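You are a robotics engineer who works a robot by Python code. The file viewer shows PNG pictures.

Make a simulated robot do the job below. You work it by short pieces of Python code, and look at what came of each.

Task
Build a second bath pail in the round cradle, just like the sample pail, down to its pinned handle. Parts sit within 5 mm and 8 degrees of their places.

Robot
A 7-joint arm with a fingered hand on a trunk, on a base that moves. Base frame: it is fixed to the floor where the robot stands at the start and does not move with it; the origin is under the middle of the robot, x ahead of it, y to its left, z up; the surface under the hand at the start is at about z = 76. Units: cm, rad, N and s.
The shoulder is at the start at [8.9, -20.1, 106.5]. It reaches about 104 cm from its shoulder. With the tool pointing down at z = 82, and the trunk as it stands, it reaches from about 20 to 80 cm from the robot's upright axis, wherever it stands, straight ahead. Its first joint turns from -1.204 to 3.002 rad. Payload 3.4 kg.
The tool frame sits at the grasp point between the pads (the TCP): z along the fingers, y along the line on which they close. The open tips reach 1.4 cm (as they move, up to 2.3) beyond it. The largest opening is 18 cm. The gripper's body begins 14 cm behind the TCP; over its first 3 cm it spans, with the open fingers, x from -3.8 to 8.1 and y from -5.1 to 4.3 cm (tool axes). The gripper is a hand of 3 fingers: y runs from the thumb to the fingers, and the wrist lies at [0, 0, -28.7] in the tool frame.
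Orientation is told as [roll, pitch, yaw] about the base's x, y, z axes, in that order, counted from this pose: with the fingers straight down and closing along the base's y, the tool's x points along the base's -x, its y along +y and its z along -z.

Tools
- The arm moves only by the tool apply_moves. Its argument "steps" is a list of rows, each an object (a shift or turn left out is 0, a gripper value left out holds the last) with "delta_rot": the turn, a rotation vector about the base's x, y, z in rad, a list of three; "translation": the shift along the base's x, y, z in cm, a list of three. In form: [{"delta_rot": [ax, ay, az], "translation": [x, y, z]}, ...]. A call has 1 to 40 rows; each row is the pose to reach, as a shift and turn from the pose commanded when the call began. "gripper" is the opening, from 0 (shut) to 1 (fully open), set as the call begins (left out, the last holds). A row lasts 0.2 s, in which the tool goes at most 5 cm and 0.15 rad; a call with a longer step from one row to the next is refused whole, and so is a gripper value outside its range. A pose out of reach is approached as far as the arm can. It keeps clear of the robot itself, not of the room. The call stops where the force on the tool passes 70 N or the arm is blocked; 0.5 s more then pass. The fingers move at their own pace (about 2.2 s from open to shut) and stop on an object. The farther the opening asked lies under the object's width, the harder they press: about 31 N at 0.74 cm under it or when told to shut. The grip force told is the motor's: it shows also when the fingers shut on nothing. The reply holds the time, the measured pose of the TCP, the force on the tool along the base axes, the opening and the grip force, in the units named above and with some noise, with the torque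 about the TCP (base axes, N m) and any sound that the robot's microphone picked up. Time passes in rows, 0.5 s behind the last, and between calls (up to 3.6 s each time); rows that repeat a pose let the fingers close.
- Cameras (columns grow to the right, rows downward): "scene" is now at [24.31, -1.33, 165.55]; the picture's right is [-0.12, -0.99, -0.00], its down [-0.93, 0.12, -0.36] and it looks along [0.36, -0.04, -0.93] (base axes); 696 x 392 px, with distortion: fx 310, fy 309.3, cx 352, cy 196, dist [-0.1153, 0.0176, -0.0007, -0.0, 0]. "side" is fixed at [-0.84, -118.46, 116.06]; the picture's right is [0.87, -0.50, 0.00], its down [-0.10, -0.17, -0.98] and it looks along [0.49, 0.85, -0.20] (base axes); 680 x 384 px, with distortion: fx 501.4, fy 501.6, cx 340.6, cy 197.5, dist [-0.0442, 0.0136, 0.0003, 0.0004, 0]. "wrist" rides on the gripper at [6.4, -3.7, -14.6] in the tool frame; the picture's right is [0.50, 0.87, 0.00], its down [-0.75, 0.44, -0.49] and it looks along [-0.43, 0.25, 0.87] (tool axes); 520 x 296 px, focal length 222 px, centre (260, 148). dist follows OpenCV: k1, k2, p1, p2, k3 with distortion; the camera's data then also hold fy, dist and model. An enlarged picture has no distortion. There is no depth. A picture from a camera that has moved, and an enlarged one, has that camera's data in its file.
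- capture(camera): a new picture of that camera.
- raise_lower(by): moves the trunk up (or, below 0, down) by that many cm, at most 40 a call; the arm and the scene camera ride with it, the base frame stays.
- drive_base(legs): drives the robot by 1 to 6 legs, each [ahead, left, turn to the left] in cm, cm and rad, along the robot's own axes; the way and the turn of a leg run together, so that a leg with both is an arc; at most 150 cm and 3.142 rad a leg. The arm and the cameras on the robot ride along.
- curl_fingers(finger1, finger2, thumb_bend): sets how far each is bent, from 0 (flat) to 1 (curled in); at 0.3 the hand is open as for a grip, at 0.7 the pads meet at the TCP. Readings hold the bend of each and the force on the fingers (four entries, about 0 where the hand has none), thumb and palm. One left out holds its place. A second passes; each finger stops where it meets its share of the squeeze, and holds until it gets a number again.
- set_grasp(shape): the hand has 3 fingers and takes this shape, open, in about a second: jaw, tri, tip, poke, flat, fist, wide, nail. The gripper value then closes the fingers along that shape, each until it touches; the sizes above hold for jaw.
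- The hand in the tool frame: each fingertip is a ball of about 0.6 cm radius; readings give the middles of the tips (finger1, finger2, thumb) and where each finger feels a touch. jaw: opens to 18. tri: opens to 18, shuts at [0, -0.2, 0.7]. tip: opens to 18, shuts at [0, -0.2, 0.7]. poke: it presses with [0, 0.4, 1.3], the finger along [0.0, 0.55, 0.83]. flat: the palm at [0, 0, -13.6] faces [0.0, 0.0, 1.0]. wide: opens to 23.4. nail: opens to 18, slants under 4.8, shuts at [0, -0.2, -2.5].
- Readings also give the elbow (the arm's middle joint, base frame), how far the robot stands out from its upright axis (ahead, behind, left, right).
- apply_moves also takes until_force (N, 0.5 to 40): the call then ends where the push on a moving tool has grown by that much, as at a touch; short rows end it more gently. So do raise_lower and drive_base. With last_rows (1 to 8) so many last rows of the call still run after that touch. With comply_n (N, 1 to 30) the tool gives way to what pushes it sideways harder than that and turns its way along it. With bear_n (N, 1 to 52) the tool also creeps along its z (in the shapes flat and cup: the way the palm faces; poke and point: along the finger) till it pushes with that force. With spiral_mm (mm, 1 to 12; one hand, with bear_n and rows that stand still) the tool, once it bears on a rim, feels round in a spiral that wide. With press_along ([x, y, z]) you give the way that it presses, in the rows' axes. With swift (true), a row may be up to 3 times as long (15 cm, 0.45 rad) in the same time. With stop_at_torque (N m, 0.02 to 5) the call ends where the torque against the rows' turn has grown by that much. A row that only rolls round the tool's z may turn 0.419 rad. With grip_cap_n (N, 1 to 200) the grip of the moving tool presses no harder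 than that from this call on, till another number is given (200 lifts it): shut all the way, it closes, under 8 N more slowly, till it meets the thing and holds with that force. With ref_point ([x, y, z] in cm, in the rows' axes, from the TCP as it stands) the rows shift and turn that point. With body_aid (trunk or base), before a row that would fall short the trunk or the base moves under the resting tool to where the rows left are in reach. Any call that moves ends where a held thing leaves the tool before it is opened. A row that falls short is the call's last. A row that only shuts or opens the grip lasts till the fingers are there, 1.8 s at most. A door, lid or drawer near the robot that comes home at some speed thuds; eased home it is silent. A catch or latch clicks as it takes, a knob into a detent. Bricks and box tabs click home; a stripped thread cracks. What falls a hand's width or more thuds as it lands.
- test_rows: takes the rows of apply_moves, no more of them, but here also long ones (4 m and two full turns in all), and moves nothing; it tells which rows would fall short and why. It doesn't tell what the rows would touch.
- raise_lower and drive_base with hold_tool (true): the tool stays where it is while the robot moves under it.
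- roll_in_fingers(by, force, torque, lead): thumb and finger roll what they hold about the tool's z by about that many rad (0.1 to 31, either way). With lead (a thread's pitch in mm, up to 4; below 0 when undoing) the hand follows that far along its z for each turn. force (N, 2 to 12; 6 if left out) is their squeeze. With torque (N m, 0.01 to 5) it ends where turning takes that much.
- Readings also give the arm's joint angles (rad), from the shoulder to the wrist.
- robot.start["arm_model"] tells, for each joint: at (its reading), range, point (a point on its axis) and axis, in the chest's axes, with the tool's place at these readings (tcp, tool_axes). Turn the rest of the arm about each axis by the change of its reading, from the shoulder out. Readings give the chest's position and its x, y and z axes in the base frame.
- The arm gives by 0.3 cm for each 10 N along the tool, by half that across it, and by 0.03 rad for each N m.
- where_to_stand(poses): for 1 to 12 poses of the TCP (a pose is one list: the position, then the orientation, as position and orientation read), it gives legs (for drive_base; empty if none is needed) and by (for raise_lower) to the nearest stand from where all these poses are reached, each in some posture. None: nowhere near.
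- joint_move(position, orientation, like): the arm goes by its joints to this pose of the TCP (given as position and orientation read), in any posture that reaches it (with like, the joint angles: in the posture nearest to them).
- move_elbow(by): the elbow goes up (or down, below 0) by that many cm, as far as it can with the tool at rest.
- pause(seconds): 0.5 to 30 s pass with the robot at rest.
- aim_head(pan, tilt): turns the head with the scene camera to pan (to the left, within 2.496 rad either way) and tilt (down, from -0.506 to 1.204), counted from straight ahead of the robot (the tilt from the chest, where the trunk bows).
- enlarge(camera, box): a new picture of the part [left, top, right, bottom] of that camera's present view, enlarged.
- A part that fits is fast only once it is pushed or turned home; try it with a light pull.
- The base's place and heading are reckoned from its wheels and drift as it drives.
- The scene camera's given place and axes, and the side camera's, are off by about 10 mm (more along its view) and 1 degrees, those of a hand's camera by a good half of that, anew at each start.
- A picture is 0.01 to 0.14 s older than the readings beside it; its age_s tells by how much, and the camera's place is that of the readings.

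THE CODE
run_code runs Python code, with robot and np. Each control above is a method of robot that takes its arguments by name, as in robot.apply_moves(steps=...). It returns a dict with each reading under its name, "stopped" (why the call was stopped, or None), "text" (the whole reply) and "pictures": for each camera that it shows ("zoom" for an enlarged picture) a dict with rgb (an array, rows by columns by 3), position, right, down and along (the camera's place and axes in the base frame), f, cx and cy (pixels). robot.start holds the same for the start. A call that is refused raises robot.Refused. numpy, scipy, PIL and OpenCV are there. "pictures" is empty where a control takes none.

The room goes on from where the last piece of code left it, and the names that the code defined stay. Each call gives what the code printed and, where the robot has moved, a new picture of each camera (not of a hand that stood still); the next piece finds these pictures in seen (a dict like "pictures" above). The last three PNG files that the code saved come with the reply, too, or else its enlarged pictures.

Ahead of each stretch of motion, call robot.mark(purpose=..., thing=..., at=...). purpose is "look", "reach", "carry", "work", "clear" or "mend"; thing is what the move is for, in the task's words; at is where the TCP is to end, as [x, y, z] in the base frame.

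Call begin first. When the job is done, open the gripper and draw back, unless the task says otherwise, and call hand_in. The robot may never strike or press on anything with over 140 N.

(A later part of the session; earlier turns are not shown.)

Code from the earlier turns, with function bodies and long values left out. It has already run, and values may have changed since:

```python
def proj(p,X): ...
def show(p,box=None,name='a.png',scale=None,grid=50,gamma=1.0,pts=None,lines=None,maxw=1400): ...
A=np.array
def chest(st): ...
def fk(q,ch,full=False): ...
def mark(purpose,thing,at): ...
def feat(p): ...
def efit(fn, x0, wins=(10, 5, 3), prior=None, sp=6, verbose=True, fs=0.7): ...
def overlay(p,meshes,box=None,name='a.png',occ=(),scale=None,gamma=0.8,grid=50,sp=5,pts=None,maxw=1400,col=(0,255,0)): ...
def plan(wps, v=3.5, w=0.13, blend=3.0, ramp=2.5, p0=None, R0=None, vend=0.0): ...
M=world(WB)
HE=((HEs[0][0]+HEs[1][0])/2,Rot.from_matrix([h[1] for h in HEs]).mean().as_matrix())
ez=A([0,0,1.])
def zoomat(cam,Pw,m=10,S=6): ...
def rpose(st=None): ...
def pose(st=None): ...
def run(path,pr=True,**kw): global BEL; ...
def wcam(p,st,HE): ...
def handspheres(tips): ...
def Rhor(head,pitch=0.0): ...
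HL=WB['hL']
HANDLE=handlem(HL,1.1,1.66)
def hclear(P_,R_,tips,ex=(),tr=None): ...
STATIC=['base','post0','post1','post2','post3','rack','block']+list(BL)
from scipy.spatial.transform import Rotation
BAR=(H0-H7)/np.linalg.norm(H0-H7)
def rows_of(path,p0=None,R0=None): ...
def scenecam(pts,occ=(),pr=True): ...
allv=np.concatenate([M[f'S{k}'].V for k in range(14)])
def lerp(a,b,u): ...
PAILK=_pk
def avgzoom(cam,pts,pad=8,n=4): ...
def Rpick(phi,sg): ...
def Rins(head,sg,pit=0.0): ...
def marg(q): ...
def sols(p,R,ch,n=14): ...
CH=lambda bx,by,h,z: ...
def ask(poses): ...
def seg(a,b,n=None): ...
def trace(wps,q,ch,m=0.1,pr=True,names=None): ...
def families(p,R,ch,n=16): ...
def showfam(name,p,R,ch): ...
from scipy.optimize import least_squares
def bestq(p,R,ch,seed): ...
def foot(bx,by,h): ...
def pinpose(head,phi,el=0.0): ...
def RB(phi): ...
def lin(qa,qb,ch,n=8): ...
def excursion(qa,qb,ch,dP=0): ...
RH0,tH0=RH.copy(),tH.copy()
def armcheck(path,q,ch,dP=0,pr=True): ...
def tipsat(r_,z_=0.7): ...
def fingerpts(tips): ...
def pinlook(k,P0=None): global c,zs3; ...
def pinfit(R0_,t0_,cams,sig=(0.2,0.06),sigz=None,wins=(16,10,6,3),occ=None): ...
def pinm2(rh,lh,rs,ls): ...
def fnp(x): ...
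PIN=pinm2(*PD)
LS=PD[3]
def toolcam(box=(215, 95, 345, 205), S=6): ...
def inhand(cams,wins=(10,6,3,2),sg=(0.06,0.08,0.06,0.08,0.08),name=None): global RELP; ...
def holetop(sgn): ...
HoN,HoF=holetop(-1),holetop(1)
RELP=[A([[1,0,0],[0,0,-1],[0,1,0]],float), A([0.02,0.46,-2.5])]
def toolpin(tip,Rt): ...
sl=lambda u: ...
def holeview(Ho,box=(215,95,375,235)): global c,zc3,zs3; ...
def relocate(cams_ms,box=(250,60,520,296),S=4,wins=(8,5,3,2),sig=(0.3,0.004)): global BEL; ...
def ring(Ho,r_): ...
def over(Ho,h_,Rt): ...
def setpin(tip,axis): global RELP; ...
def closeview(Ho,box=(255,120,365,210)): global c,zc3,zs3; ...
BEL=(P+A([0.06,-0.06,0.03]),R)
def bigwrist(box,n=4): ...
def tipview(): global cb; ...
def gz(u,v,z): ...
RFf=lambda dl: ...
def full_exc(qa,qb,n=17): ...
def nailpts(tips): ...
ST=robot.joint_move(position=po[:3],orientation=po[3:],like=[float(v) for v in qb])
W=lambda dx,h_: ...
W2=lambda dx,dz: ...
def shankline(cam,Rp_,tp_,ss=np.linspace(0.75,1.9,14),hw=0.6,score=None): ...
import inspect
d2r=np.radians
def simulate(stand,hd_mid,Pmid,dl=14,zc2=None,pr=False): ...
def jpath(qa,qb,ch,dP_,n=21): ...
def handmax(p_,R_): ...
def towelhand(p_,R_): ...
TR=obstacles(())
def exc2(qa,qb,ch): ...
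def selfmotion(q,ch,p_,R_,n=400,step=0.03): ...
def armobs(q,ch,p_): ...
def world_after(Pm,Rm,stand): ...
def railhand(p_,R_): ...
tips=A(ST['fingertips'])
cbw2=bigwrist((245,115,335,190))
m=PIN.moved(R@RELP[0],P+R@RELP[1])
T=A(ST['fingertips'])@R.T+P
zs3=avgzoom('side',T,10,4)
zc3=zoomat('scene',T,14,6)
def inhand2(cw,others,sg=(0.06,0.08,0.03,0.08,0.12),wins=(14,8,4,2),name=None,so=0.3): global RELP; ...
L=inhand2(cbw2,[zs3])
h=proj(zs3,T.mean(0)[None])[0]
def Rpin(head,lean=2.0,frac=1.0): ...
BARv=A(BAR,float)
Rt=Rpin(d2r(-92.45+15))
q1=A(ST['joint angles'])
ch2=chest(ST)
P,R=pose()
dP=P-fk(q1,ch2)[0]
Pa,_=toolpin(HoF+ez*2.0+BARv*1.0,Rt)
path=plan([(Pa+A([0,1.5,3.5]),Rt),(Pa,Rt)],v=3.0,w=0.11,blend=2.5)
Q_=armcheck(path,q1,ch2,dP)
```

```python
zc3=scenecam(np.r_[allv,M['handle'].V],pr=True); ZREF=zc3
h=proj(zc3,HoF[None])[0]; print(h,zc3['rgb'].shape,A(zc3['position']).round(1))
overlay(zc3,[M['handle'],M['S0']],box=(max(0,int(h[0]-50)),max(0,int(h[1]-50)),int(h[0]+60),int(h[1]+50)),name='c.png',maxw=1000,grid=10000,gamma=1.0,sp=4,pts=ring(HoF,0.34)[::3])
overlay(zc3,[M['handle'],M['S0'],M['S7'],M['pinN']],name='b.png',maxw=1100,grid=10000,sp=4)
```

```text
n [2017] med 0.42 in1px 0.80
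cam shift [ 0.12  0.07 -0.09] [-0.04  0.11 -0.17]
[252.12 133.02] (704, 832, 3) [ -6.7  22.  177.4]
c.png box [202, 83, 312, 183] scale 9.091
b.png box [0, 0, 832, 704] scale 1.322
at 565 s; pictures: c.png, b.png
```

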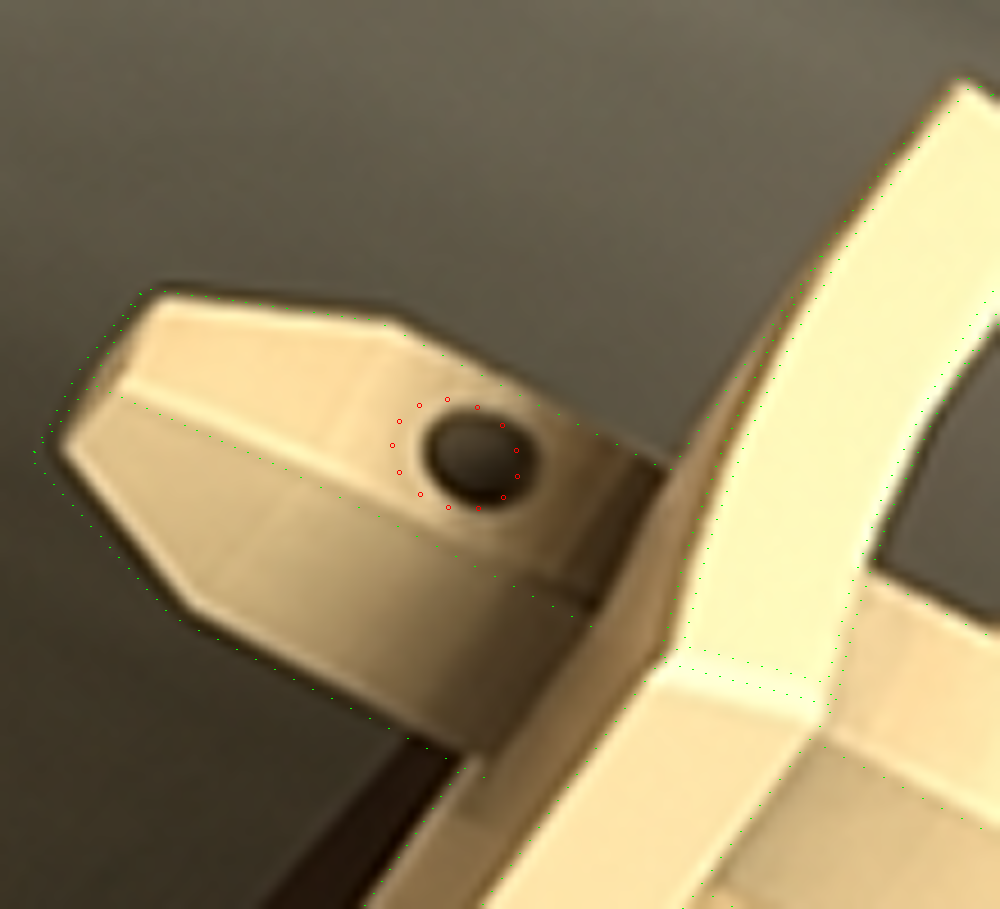

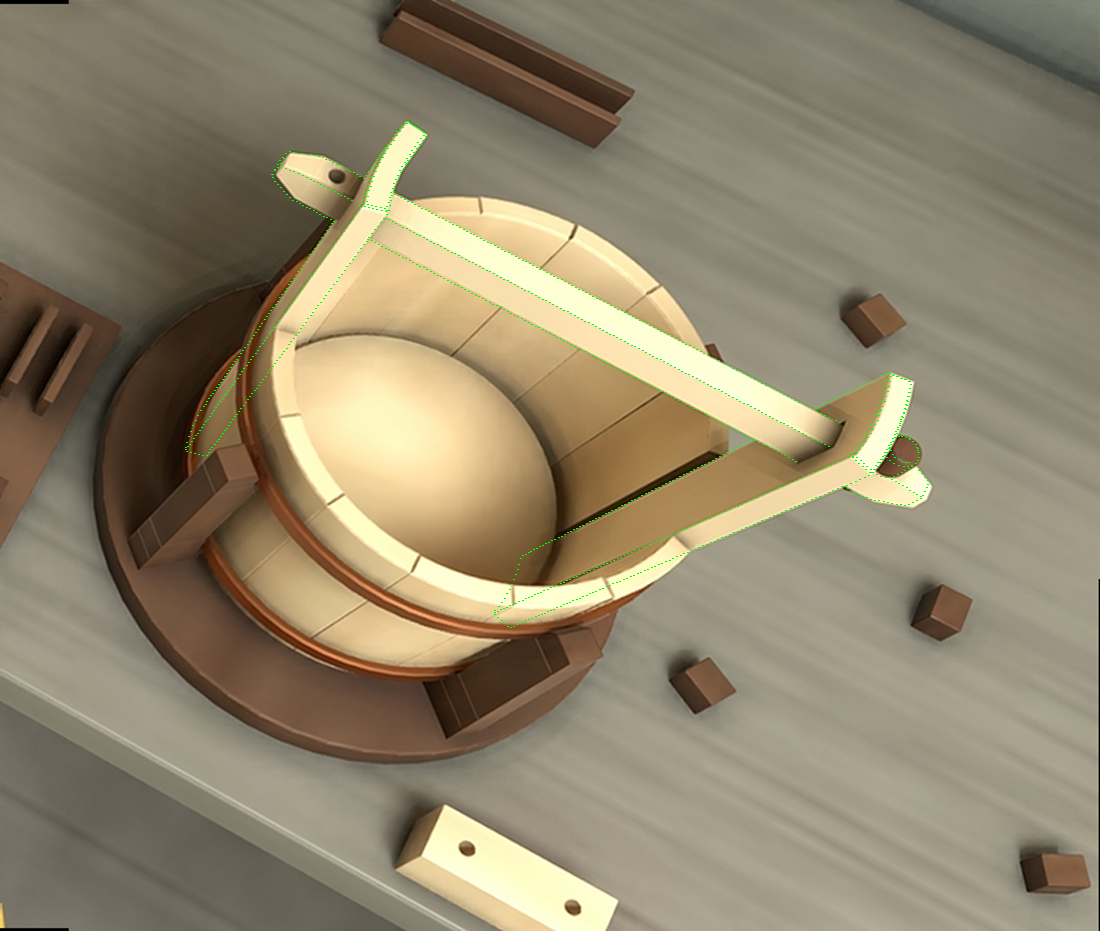

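```python
def backp(cam,uv,z):
    f=lambda p:(proj(cam,A([[p[0],p[1],z]]))[0]-uv)
    s=least_squares(f,[54,8]); return A([s.x[0],s.x[1],z])
def darkcentre(cam,h,r=9,thr=0.5):
    im=cam['rgb'].astype(float).mean(2); yy,xx=np.mgrid[:im.shape[0],:im.shape[1]]
    m=(xx-h[0])**2+(yy-h[1])**2<r*r; lo=im[m].min(); hi=np.percentile(im[m],80)
    w=m&(im<lo+(hi-lo)*thr); return A([xx[w].mean(),yy[w].mean()]),w.sum()
uv,n=darkcentre(ZREF,A([255,133.6]),8); print(uv,n,backp(ZREF,uv,96.85))
HoF0=HoF.copy(); HoF=backp(ZREF,uv,96.85)
def whoclear(P_,R_):
    S=handspheres(tips); S[:81,3]=np.tile(np.repeat([0.85,0.75,0.58],9),3)
    X=S[:,:3]@R_.T+P_; d,j=TR[0].query(X); d=d-S[:,3]; a=d.argmin(); return round(d[a],2),TR[1][j[a]],int(a)
for dl in [6,9,12,15]:
  for lean in [2,4]:
    Rt=Rpin(d2r(-92.45+dl),lean)
    print(dl,lean,[whoclear(*over(HoF,h_,Rt)) for h_ in [0.4,0,-0.5,-1,-1.4]],bestq(over(HoF,0,Rt)[0]-dP,Rt,ch2,A([0.75,-0.04,0.28,1.15,-1.82,-1.8,-1.79]))[0].round(2))
```

```text
[254.88 133.32] 102 [54.01  7.93 96.85]
6 2 [(np.float64(0.61), 'S0', 26), (np.float64(0.36), 'S0', 26), (np.float64(0.23), 'S0', 26), (np.float64(0.24), 'S0', 26), (np.float64(0.27), 'S0', 26)] [ 0.89 -0.17  0.61  1.01 -2.14 -1.77 -1.77]
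6 4 [(np.float64(0.69), 'S0', 26), (np.float64(0.44), 'S0', 26), (np.float64(0.3), 'S0', 26), (np.float64(0.3), 'S0', 26), (np.float64(0.3), 'S0', 26)] [ 0.88 -0.17  0.62  1.   -2.17 -1.77 -1.75]
9 2 [(np.float64(0.55), 'S0', 25), (np.float64(0.31), 'S0', 26), (np.float64(0.16), 'S0', 26), (np.float64(0.18), 'S0', 26), (np.float64(0.2), 'S0', 26)] [ 0.83 -0.15  0.51  1.07 -2.06 -1.75 -1.81]
9 4 [(np.float64(0.63), 'S0', 25), (np.float64(0.38), 'S0', 26), (np.float64(0.23), 'S0', 26), (np.float64(0.23), 'S0', 26), (np.float64(0.24), 'S0', 26)] [ 0.83 -0.15  0.52  1.06 -2.09 -1.75 -1.8 ]
12 2 [(np.float64(0.48), 'S0', 25), (np.float64(0.25), 'S0', 26), (np.float64(0.1), 'S0', 26), (np.float64(0.12), 'S0', 26), (np.float64(0.14), 'S0', 26)] [ 0.79 -0.13  0.43  1.13 -1.99 -1.73 -1.85]
12 4 [(np.float64(0.56), 'S0', 25), (np.float64(0.33), 'S0', 26), (np.float64(0.17), 'S0', 26), (np.float64(0.17), 'S0', 26), (np.float64(0.18), 'S0', 26)] [ 0.78 -0.13  0.44  1.11 -2.02 -1.73 -1.85]
15 2 [(np.float64(0.41), 'S0', 24), (np.float64(0.2), 'S0', 25), (np.float64(0.04), 'S0', 26), (np.float64(0.05), 'S0', 26), (np.float64(0.08), 'S0', 26)] [ 0.74 -0.12  0.36  1.18 -1.93 -1.72 -1.89]
15 4 [(np.float64(0.49), 'S0', 25), (np.float64(0.27), 'S0', 25), (np.float64(0.11), 'S0', 26), (np.float64(0.11), 'S0', 26), (np.float64(0.12), 'S0', 26)] [ 0.73 -0.11  0.37  1.17 -1.96 -1.71 -1.88]
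at 565 s; pictures: none, as the robot has not moved
```

```python
Rt=Rpin(d2r(-92.45+10),3.0)
Pa,_=toolpin(HoF+ez*1.8+BARv*0.8,Rt)
path=plan([(Pa+A([0,1.5,3.5]),Rt),(Pa,Rt)],v=3.0,w=0.11,blend=2.5)
print(len(path),Pa,[hclear(p_,R_,tips,tr=TR)[0] for p_,R_ in path][-5:])
t=robot.test_rows(steps=rows_of(path+[over(HoF,-1.4,Rt)]))['text']; print(t)
if 'every row is in reach' in t:
    mark('carry','second pin',over(HoF,-1.3,Rt)[0])
    run(path)
    P,R=pose(); tips=A(ST['fingertips'])
    holeview(HoF)
```

```text
18 [ 54.34   6.42 101.65] [np.float64(7.37), np.float64(6.3), np.float64(4.41), np.float64(2.67), np.float64(2.05)]
every row is in reach
fingertips at the last pose, as now bent (base frame): [[53.2, 8.9, 97.8], [55.2, 9.2, 97.5], [54.3, 9.2, 99.3]]
t 569.0 stop None 
 pos [54.57, 7.56, 101.54] ori [-1.606, 0.116, 0.134] F [-1.0, -0.4, 0.2] M [-0.02, -0.03, -0.02] w 0.87 gf 4.1 
 tips [[0.87, 0.47, -2.52], [-0.93, 0.38, -2.58], [0.02, -0.88, -2.58]] ff [2.4, 2.4, 0.0, 0.0, 0.8, 0.0] 
 q [0.812, -0.07, 0.337, 1.08, -1.932, -1.819, -1.881] elbow [19.11, 21.54, 90.71]
 extra {'touch': [[0.58, 0.46, -2.53], [-0.61, 0.5, -2.53], [0.02, -0.36, -2.59]], "joints allow a turn about the tool's z of": [4.887, -1.222]}
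a.png box [0, 0, 960, 840] scale 1.146
b.png box [231, 103, 451, 283] scale 4.545
c.png box [162, 23, 382, 203] scale 4.545
at 569 s; pictures: scene, wrist, side, a.png, b.png, c.png
```

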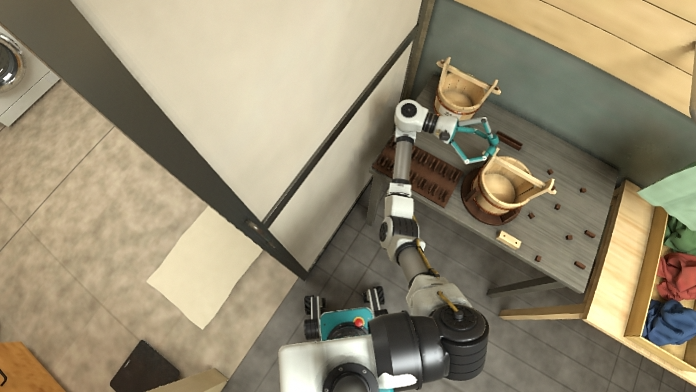

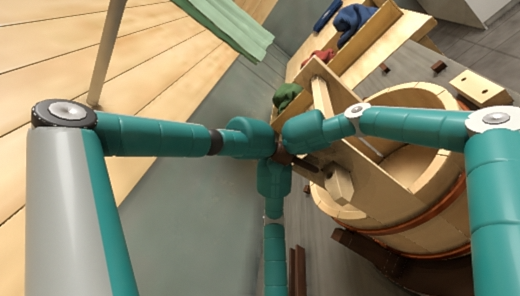

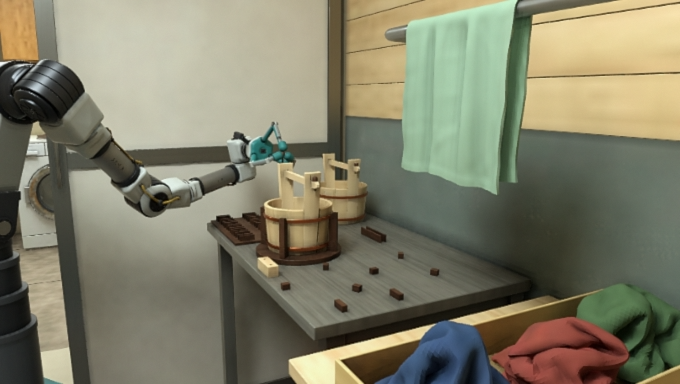

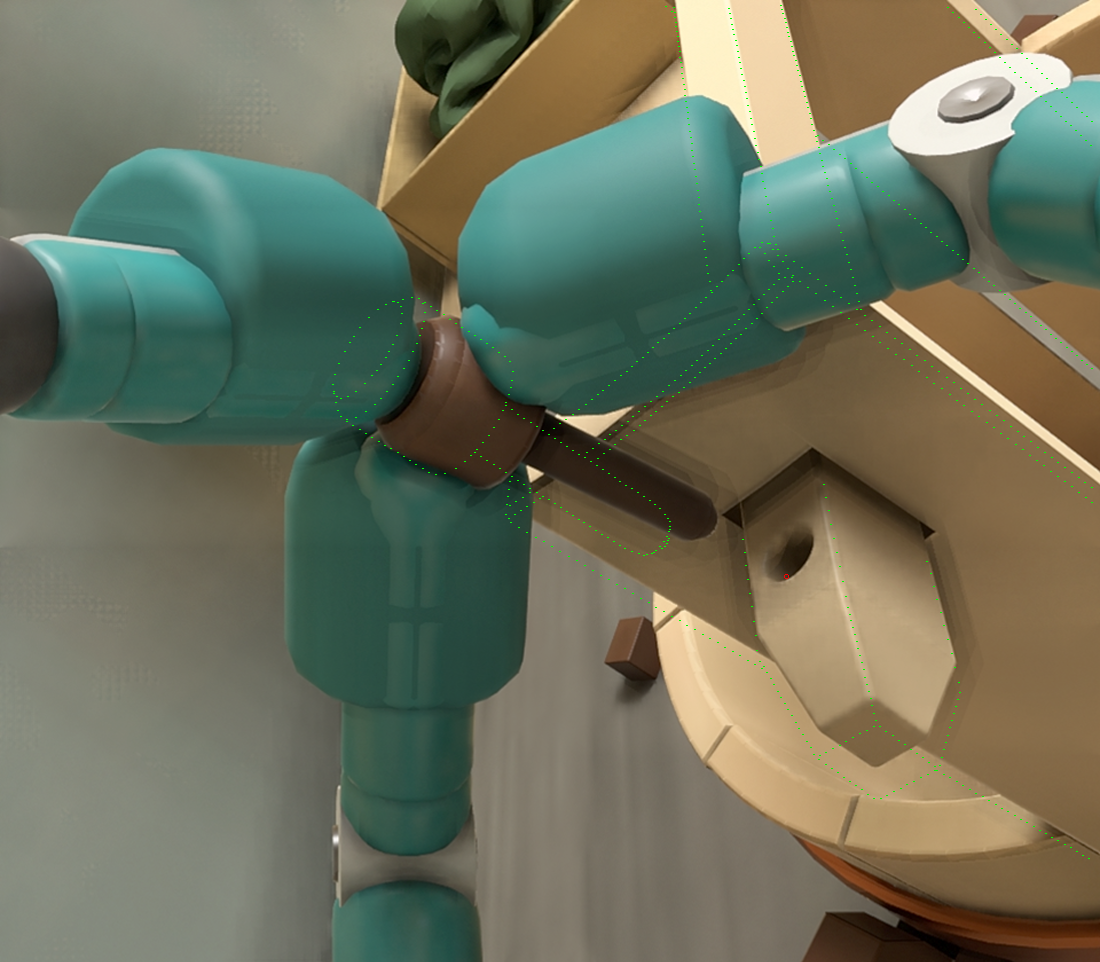

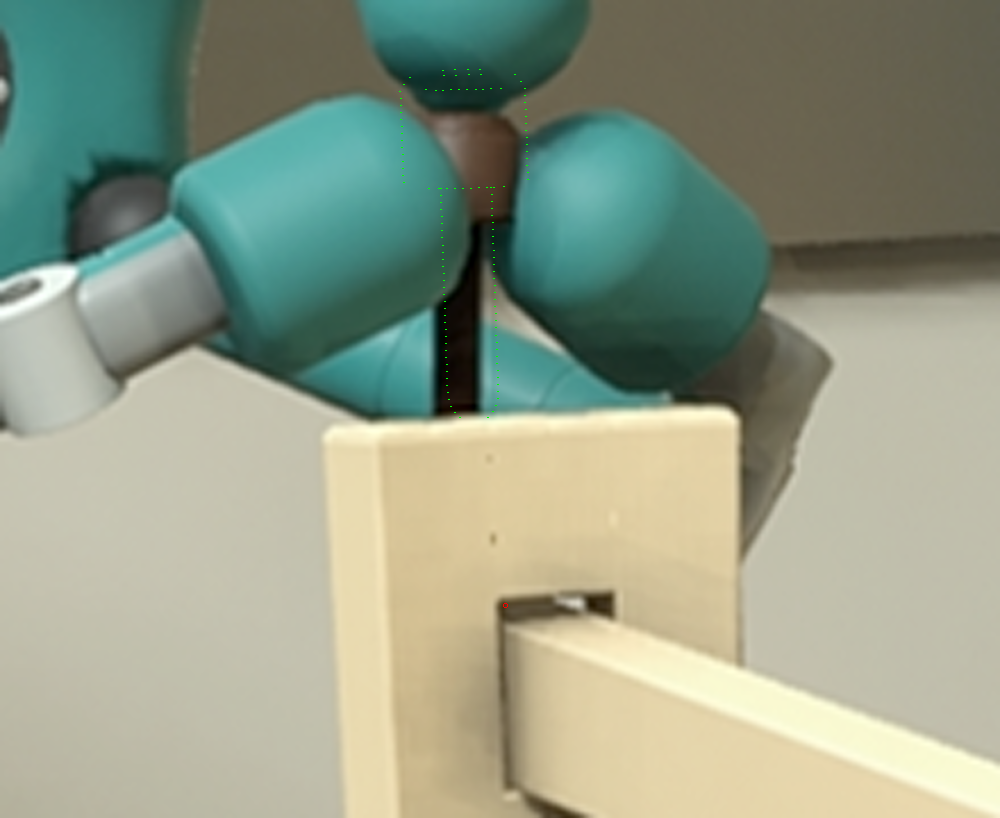

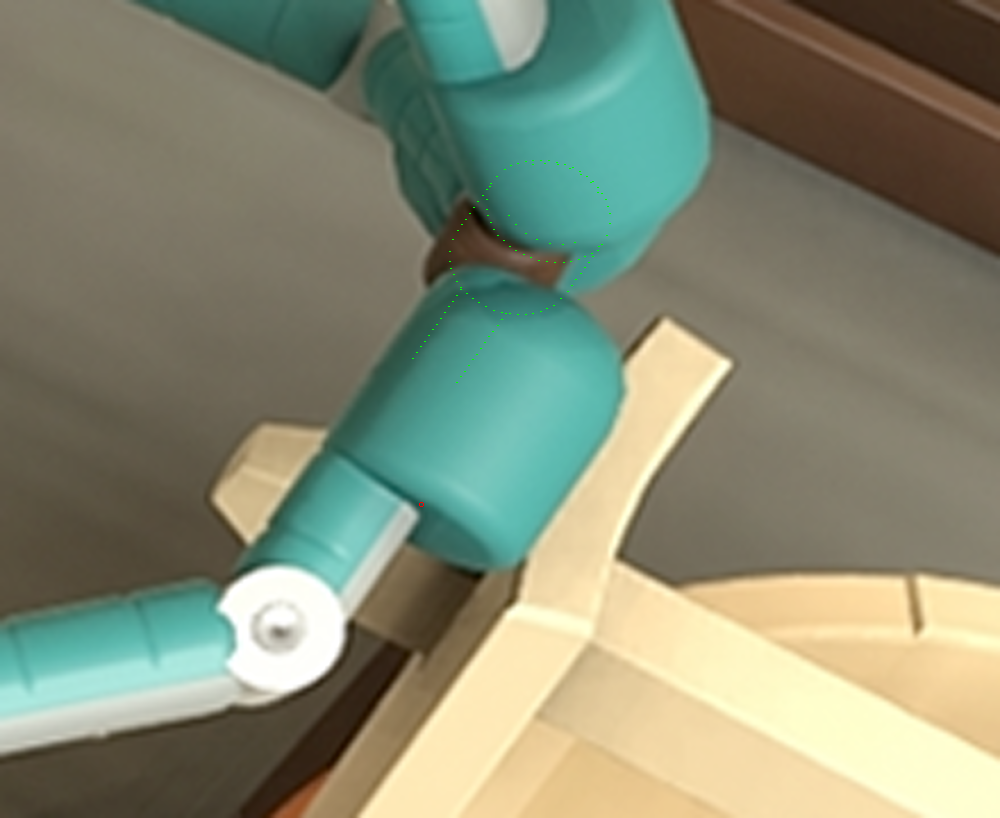

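```python
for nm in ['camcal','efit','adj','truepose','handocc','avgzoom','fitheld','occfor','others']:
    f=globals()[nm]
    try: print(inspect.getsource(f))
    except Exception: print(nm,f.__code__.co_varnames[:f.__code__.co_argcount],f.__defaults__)
print(STATIC[:8],PAILK)
print(RH0,tH0,HL, (HoF0-tH0)@RH0,(HoN-tH0)@RH0)
cbw3=bigwrist((245,110,375,235))
zs3=avgzoom('side',np.r_[M['handle'].V,M['S0'].V,M['S7'].V,[HoF+ez*6]],10,4); ZS=zs3
ZC=zc3
overlay(ZS,[M['handle'],M['S0'],M['S7'],M['pinN']],name='b.png',maxw=1100,grid=10000,sp=4)
```

```text
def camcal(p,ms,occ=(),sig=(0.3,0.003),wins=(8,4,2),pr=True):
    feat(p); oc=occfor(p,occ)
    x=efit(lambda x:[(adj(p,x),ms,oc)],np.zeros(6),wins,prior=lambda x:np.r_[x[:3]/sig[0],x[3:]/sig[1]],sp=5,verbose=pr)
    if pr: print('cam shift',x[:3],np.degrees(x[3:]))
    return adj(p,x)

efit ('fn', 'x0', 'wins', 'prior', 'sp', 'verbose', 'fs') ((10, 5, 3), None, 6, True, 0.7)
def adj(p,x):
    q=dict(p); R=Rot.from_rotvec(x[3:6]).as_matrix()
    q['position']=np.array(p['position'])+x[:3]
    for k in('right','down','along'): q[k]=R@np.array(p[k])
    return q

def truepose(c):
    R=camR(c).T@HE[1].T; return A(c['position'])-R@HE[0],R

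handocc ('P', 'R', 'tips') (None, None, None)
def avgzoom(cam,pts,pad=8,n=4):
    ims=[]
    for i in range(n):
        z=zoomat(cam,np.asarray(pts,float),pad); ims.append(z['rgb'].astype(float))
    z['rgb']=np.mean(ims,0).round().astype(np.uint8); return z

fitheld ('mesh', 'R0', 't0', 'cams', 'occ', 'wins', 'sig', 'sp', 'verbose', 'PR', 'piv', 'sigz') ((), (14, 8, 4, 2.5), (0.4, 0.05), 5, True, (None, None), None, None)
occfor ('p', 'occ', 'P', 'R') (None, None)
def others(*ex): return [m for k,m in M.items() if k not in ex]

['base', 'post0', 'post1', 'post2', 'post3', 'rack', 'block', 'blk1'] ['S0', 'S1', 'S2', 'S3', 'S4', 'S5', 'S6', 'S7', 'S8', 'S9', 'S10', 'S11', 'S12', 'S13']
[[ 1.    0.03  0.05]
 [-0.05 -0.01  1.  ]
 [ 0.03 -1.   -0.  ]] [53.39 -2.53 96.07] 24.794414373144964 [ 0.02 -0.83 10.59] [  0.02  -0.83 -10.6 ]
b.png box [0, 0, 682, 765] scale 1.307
at 569 s; pictures: b.png
```

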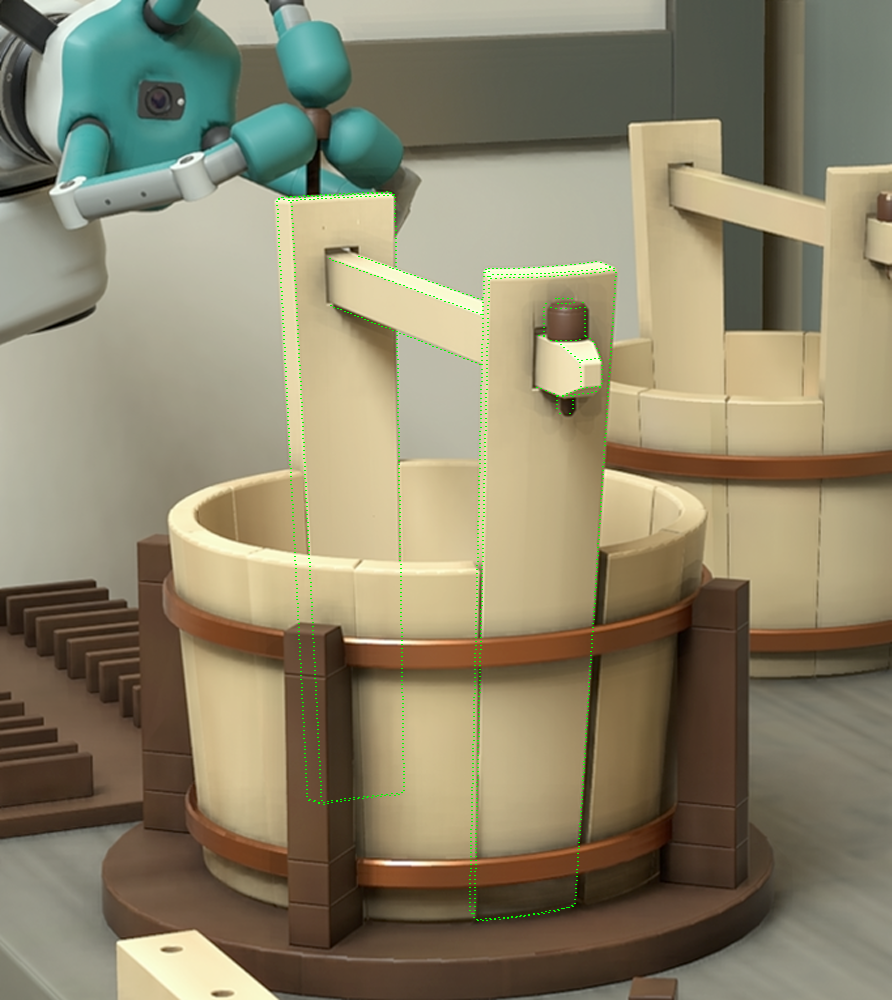

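```python
setpin([-0.05,3.25,-2.5],[0.02,-1,0.0])
L=inhand2(cbw3,[],sg=(0.06,0.15,0.02,0.06,0.08))
overlay(cbw3,L[0][1],name='a.png',maxw=1200,gamma=0.5,grid=10000,sp=7,box=(120,150,620,480))
# handle shifted along itself to the measured far hole
shift=RH0[:,2]*((HoF-HoF0)@RH0[:,2]); print(shift)
c2,Pt,Rt_=relocate([M[k] for k in ['S0','S1','S2','S13','S12','hoopL','post0','post1','post2','post3','S7','block']]+[HANDLE.moved(RH0,tH0+shift*0.7)],box=(250,40,520,296),wins=(14,8,5,3,2))
overlay(c2,[M['S0'],HANDLE.moved(RH0,tH0+shift*0.7),M['hoopL'],M['S7']],name='b.png',maxw=1100,gamma=0.8,grid=10000,sp=7,pts=ring(HoF,0.34)[::3])
print(Pt-rpose()[0])
```

```text
n [202] med 0.27 in1px 0.82
pin origin [ 0.02  0.89 -2.48] axis [ 0.01 -1.   -0.09] tip [-0.02  3.26 -2.27] []
a.png box [120, 150, 620, 480] scale 2.400
[-0.01 -0.12  0.  ]
n [1877] med 0.61 in1px 0.69
true-believed [ 0.24 -0.09 -0.19] [-0.01  0.15 -0.31]
b.png box [0, 0, 1080, 1024] scale 0.977
[ 0.   -1.23 -0.08]
at 569 s; pictures: a.png, b.png
```

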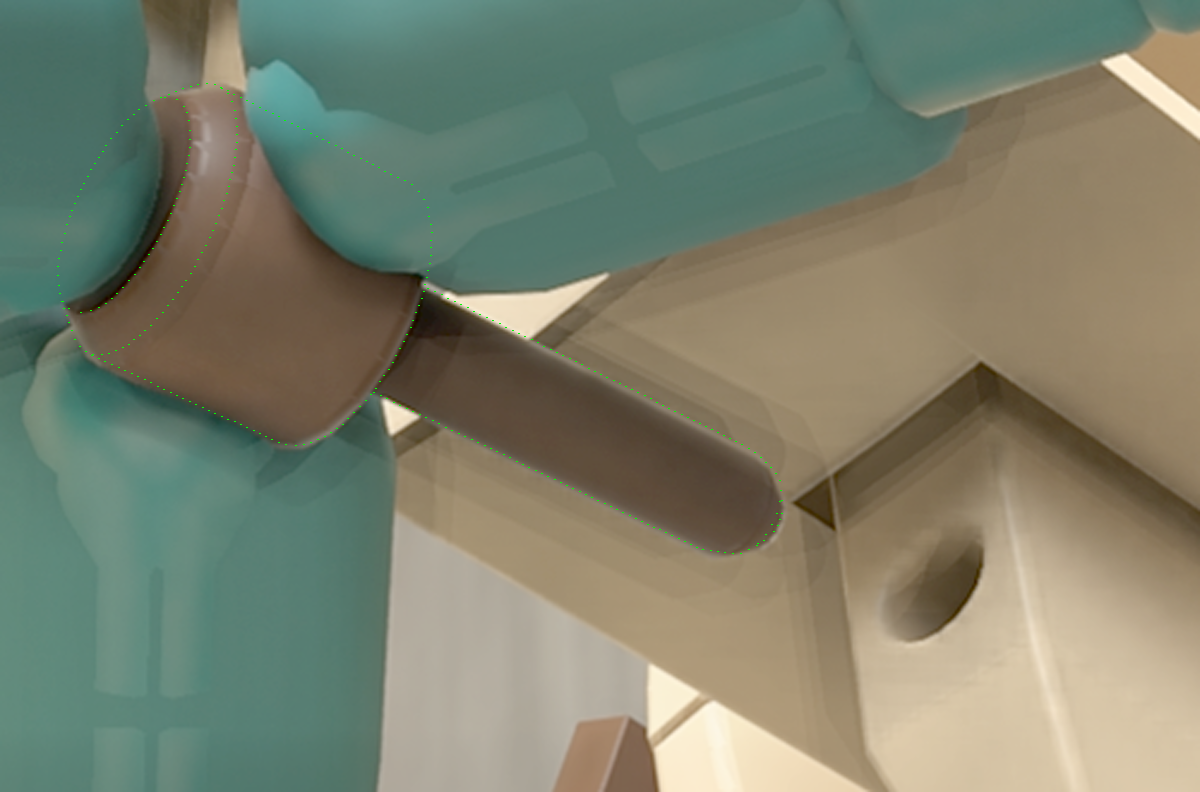

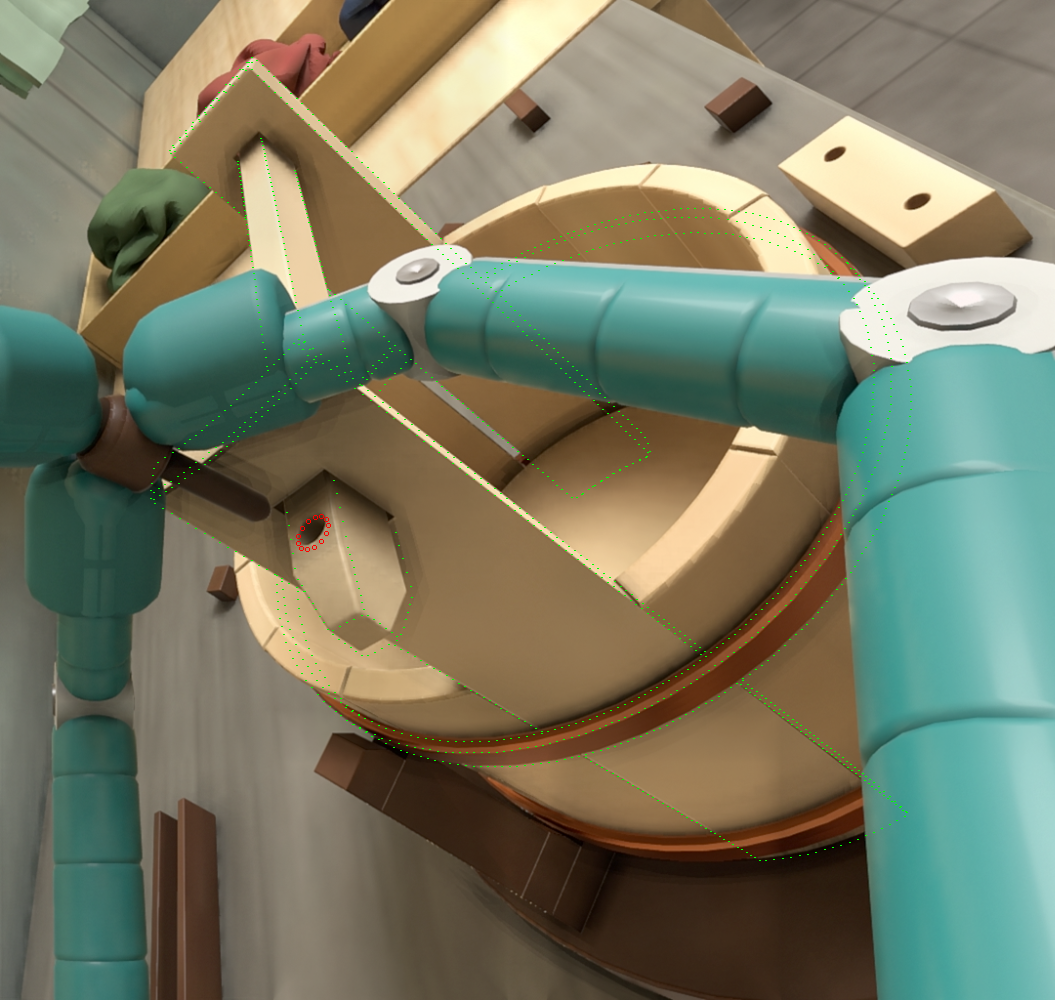

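```python
Rp_,tp_=Rt_@RELP[0],Pt+Rt_@RELP[1]; m=PIN.moved(Rp_,tp_)
print('tip',(tp_-Rp_[:,2]*LS).round(2),'axis',Rp_[:,2].round(3),'tip-hole',(tp_-Rp_[:,2]*LS-HoF).round(2))
h=proj(ZS,tp_[None])[0]
overlay(ZS,[m,M['S0']],box=(int(h[0]-50),int(h[1]-45),int(h[0]+60),int(h[1]+65)),name='b.png',maxw=1000,grid=10000,gamma=0.6,sp=2)
h=proj(ZC,tp_[None])[0]
overlay(ZC,[m,M['S0']],box=(int(h[0]-50),int(h[1]-45),int(h[0]+70),int(h[1]+65)),name='c.png',maxw=1000,grid=10000,gamma=0.7,sp=2)
```

```text
tip [53.95  8.42 98.14] axis [0.09 0.13 0.99] tip-hole [-0.06  0.5   1.29]
b.png box [194, 65, 304, 175] scale 9.091
c.png box [222, 41, 342, 151] scale 8.333
at 569 s; pictures: b.png, c.png
```

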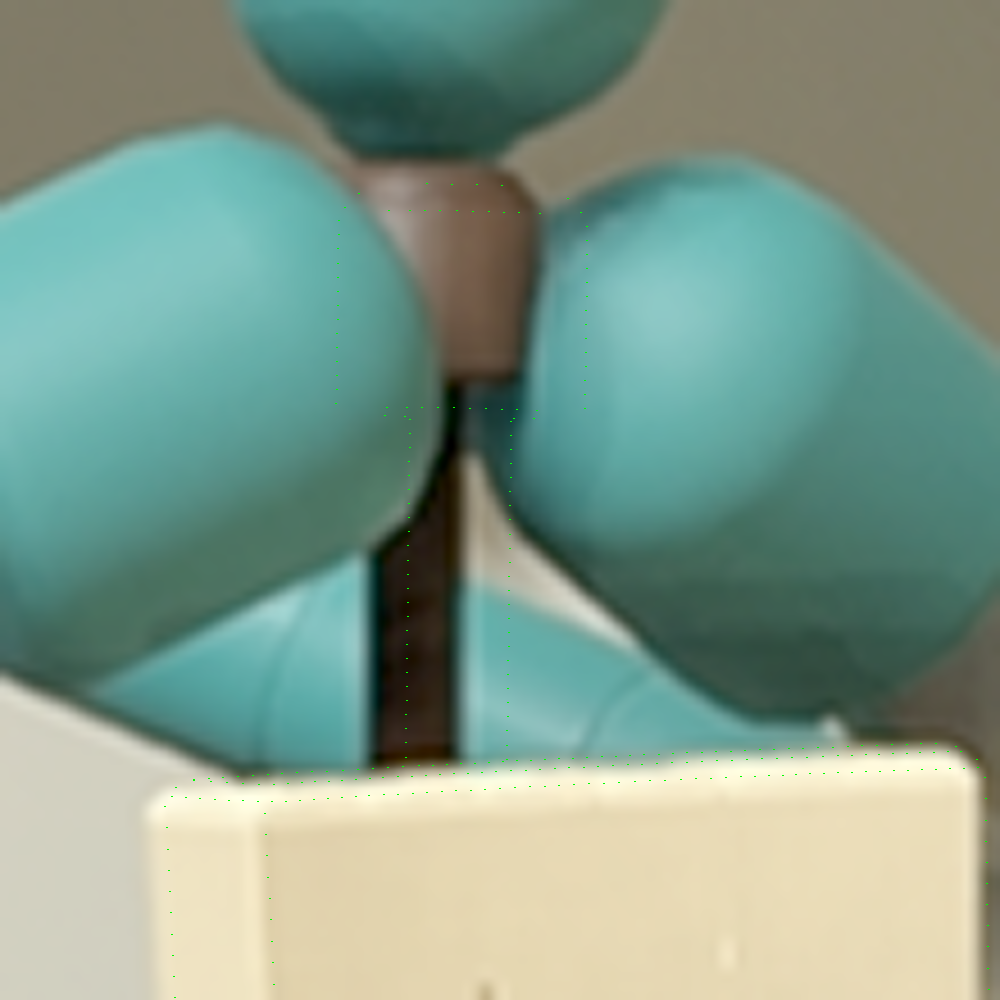

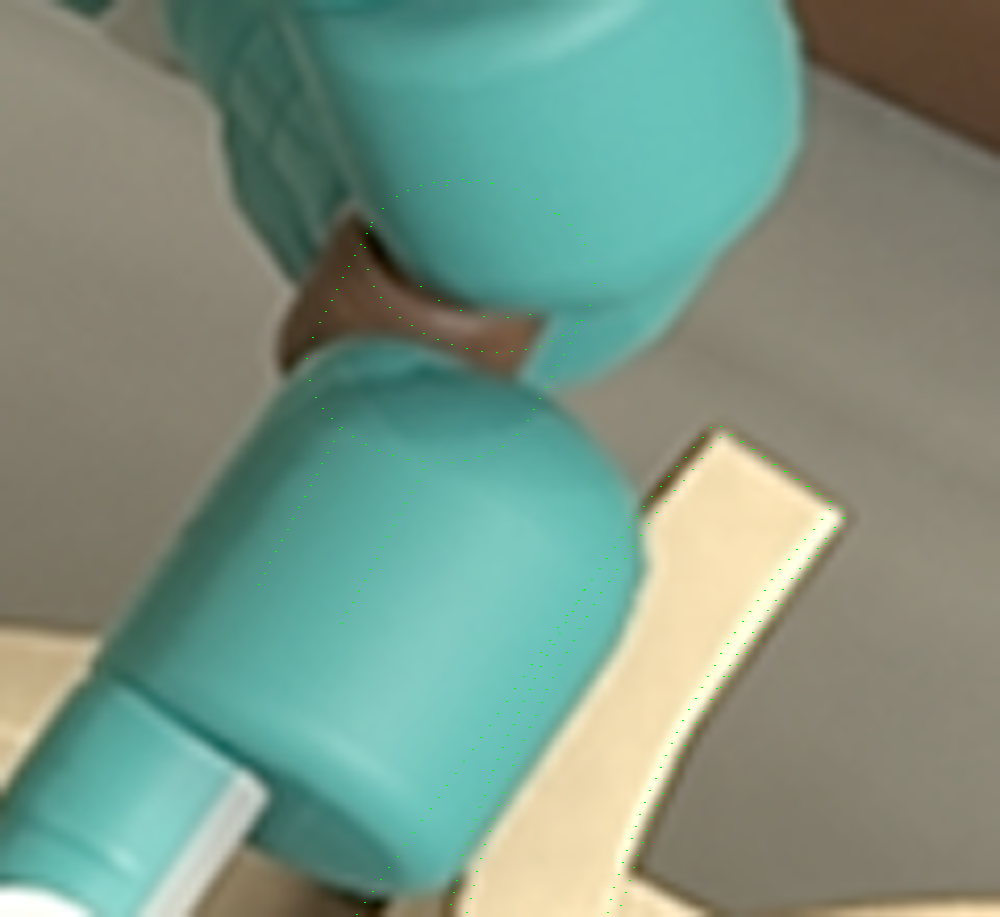

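```python
ray=HoF-A(c2['position']); ray/=np.linalg.norm(ray); print(ray)
BELold=BEL
BEL=(Pt-0.26*ray,Rt_)
def recam(cc):
    q=dict(cc); w=wcam(cc,ST,HE); return w
cb=bigwrist((285,140,365,200))
P,R=pose(); m=PIN.moved(R@RELP[0],P+R@RELP[1]); Rp_,tp_=R@RELP[0],P+R@RELP[1]
print('tip-hole',(tp_-Rp_[:,2]*LS-HoF).round(2))
h=proj(cb,HoF[None])[0]; print(h)
overlay(cb,[m],box=(int(h[0]-130),int(h[1]-70),int(h[0]+50),int(h[1]+50)),name='a.png',maxw=1260,gamma=0.9,grid=10,sp=4,pts=ring(HoF,0.34)[::2])
h=proj(ZS,tp_[None])[0]
overlay(ZS,[m,M['S0']],box=(int(h[0]-50),int(h[1]-45),int(h[0]+60),int(h[1]+65)),name='b.png',maxw=800,grid=10000,gamma=0.6,sp=2)
h=proj(ZC,tp_[None])[0]
overlay(ZC,[m,M['S0']],box=(int(h[0]-50),int(h[1]-45),int(h[0]+70),int(h[1]+65)),name='c.png',maxw=800,grid=10000,gamma=0.7,sp=2)
```

```text
[ 0.37 -0.74 -0.56]
tip-hole [-0.16  0.69  1.43]
[290.56 218.26]
a.png box [160, 148, 340, 268] scale 7.000
b.png box [191, 61, 301, 171] scale 7.273
c.png box [219, 39, 339, 149] scale 6.667
at 569 s; pictures: a.png, b.png, c.png
```

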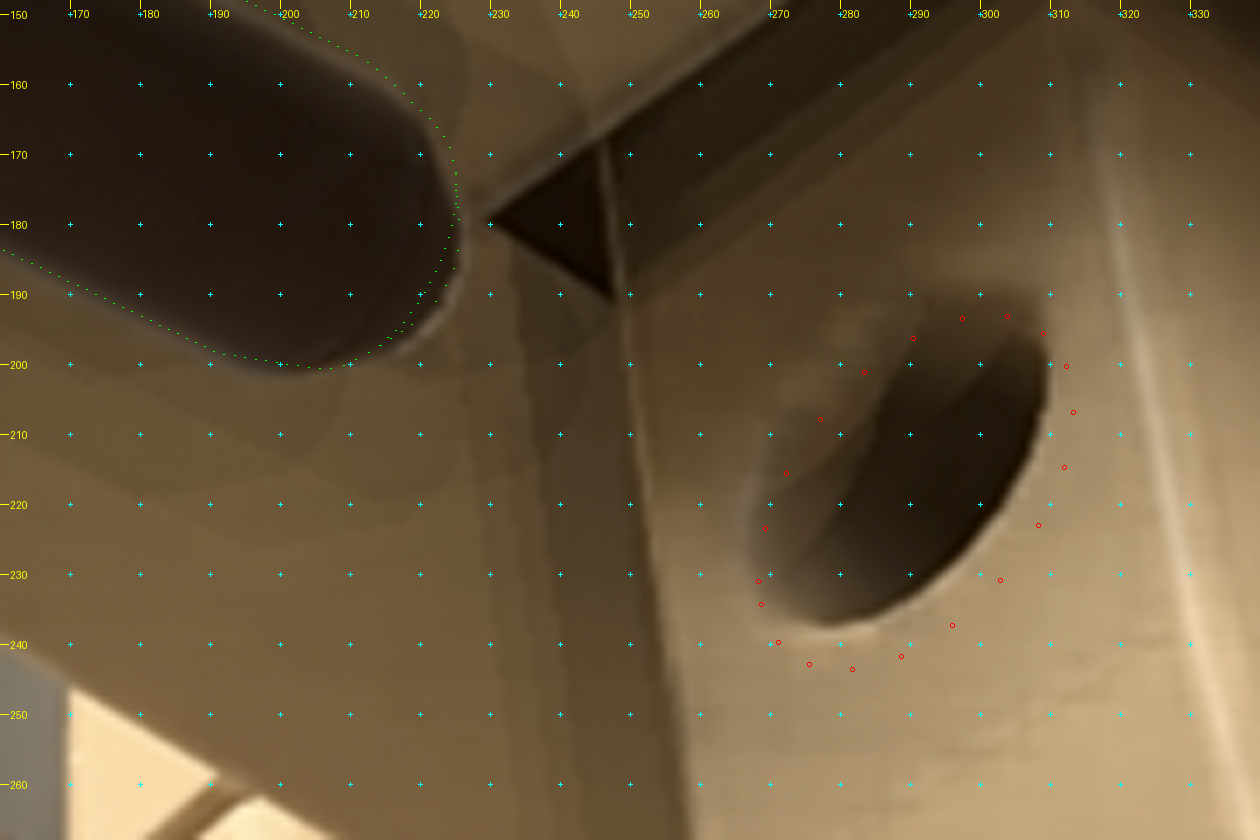

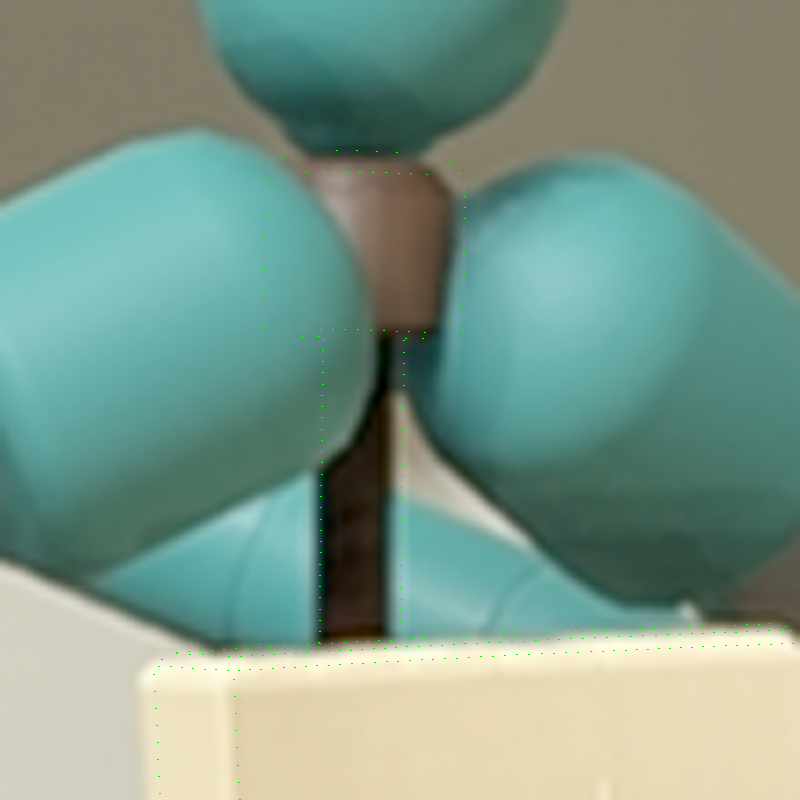

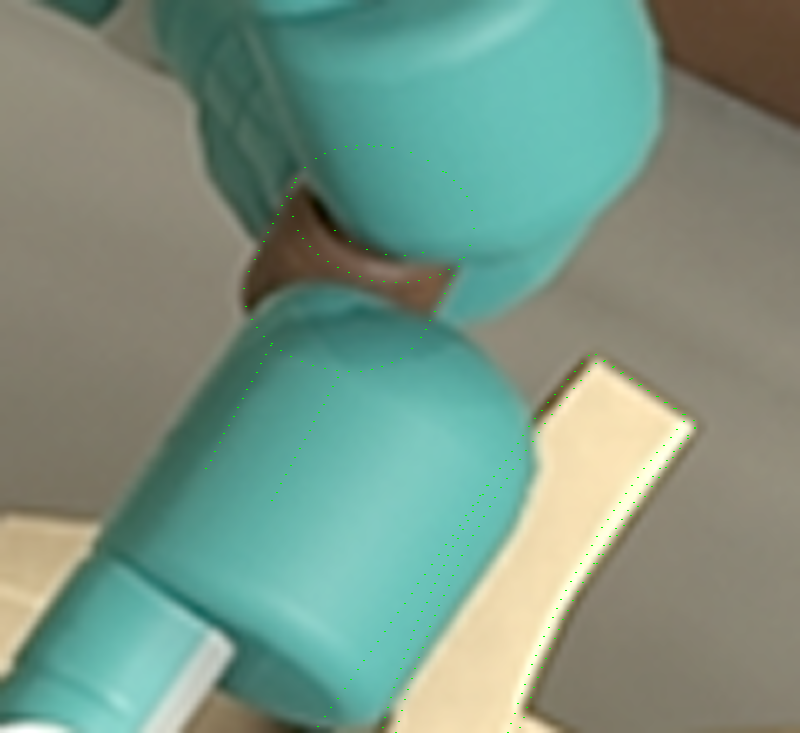

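```python
def nudge(cam,du,dv,Ho):
    global BEL
    d=(Ho-A(cam['position']))@A(cam['along']); s=(A(cam['right'])*du+A(cam['down'])*dv)*d/cam['f']
    BEL=(BEL[0]+s,BEL[1]); return s
print(nudge(cb,2.0,5.0,HoF))
ERR=pose()[0]-rpose()[0]; print(ERR,np.degrees(Rotation.from_matrix(pose()[1]@rpose()[1].T).as_rotvec()))
tips=A([[0.88,0.45,-2.53],[-0.92,0.43,-2.55],[0.02,-0.88,-2.57]])
Rt=Rpin(d2r(-92.45+10),2.5)
print(np.degrees(Rotation.from_matrix(Rt@pose()[1].T).as_rotvec()))
print([whoclear(*over(HoF,h_,Rt)) for h_ in [1,0.4,0,-0.5,-1,-1.4,-1.8]])
Pn,_=over(HoF,0.4,Rt); P,R=pose()
a_=(P,R); b_=(Pn,Rt)
def pinrows(b_tip,Rb,n,prof=None):
    P,R=pose(); tip0=P+R@(RELP[1]-RELP[0][:,2]*LS); out=[]
    for k in range(n):
        u=(k+1)/n; s=u*u*(3-2*u) if prof is None else prof(u)
        Rk=lerp((P,R),(P,Rb),min(1,s*1.15))[1]; out.append(toolpin(tip0+(b_tip-tip0)*s,Rk))
    return out
path=pinrows(HoF+(Rt@RELP[0][:,2])*0.4,Rt,6)
print([whoclear(*p_) for p_ in path]); Q_=armcheck(path,A(ST['joint angles']),chest(ST),P-fk(A(ST['joint angles']),chest(ST))[0])
print(robot.test_rows(steps=rows_of(path+[over(HoF,-1.5,Rt)]))['text'])
```

```text
[ 0.02  0.03 -0.05]
[-0.07 -1.01  0.01] [ 0.03  0.05 -0.87]
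[ 5.12 -4.84  0.38]
[(np.float64(1.17), 'S0', 23), (np.float64(0.77), 'S0', 24), (np.float64(0.53), 'S0', 25), (np.float64(0.25), 'S0', 26), (np.float64(0.17), 'S0', 26), (np.float64(0.17), 'S0', 26), (np.float64(0.19), 'S0', 26)]
[(np.float64(2.06), 'S0', 23), (np.float64(1.8), 'S0', 23), (np.float64(1.46), 'S0', 24), (np.float64(1.11), 'S0', 24), (np.float64(0.86), 'S0', 24), (np.float64(0.77), 'S0', 24)]
towel/rail min [62.8 62.5] at [0 5] end q [ 0.82 -0.08  0.36  1.11 -1.88 -1.82 -1.8 ] margin 0.18
every row is in reach
fingertips at the last pose, as now bent (base frame): [[53.2, 8.8, 98.1], [55.0, 9.1, 98.2], [54.1, 9.0, 99.4]]
at 569 s; pictures: scene, wrist, side
```

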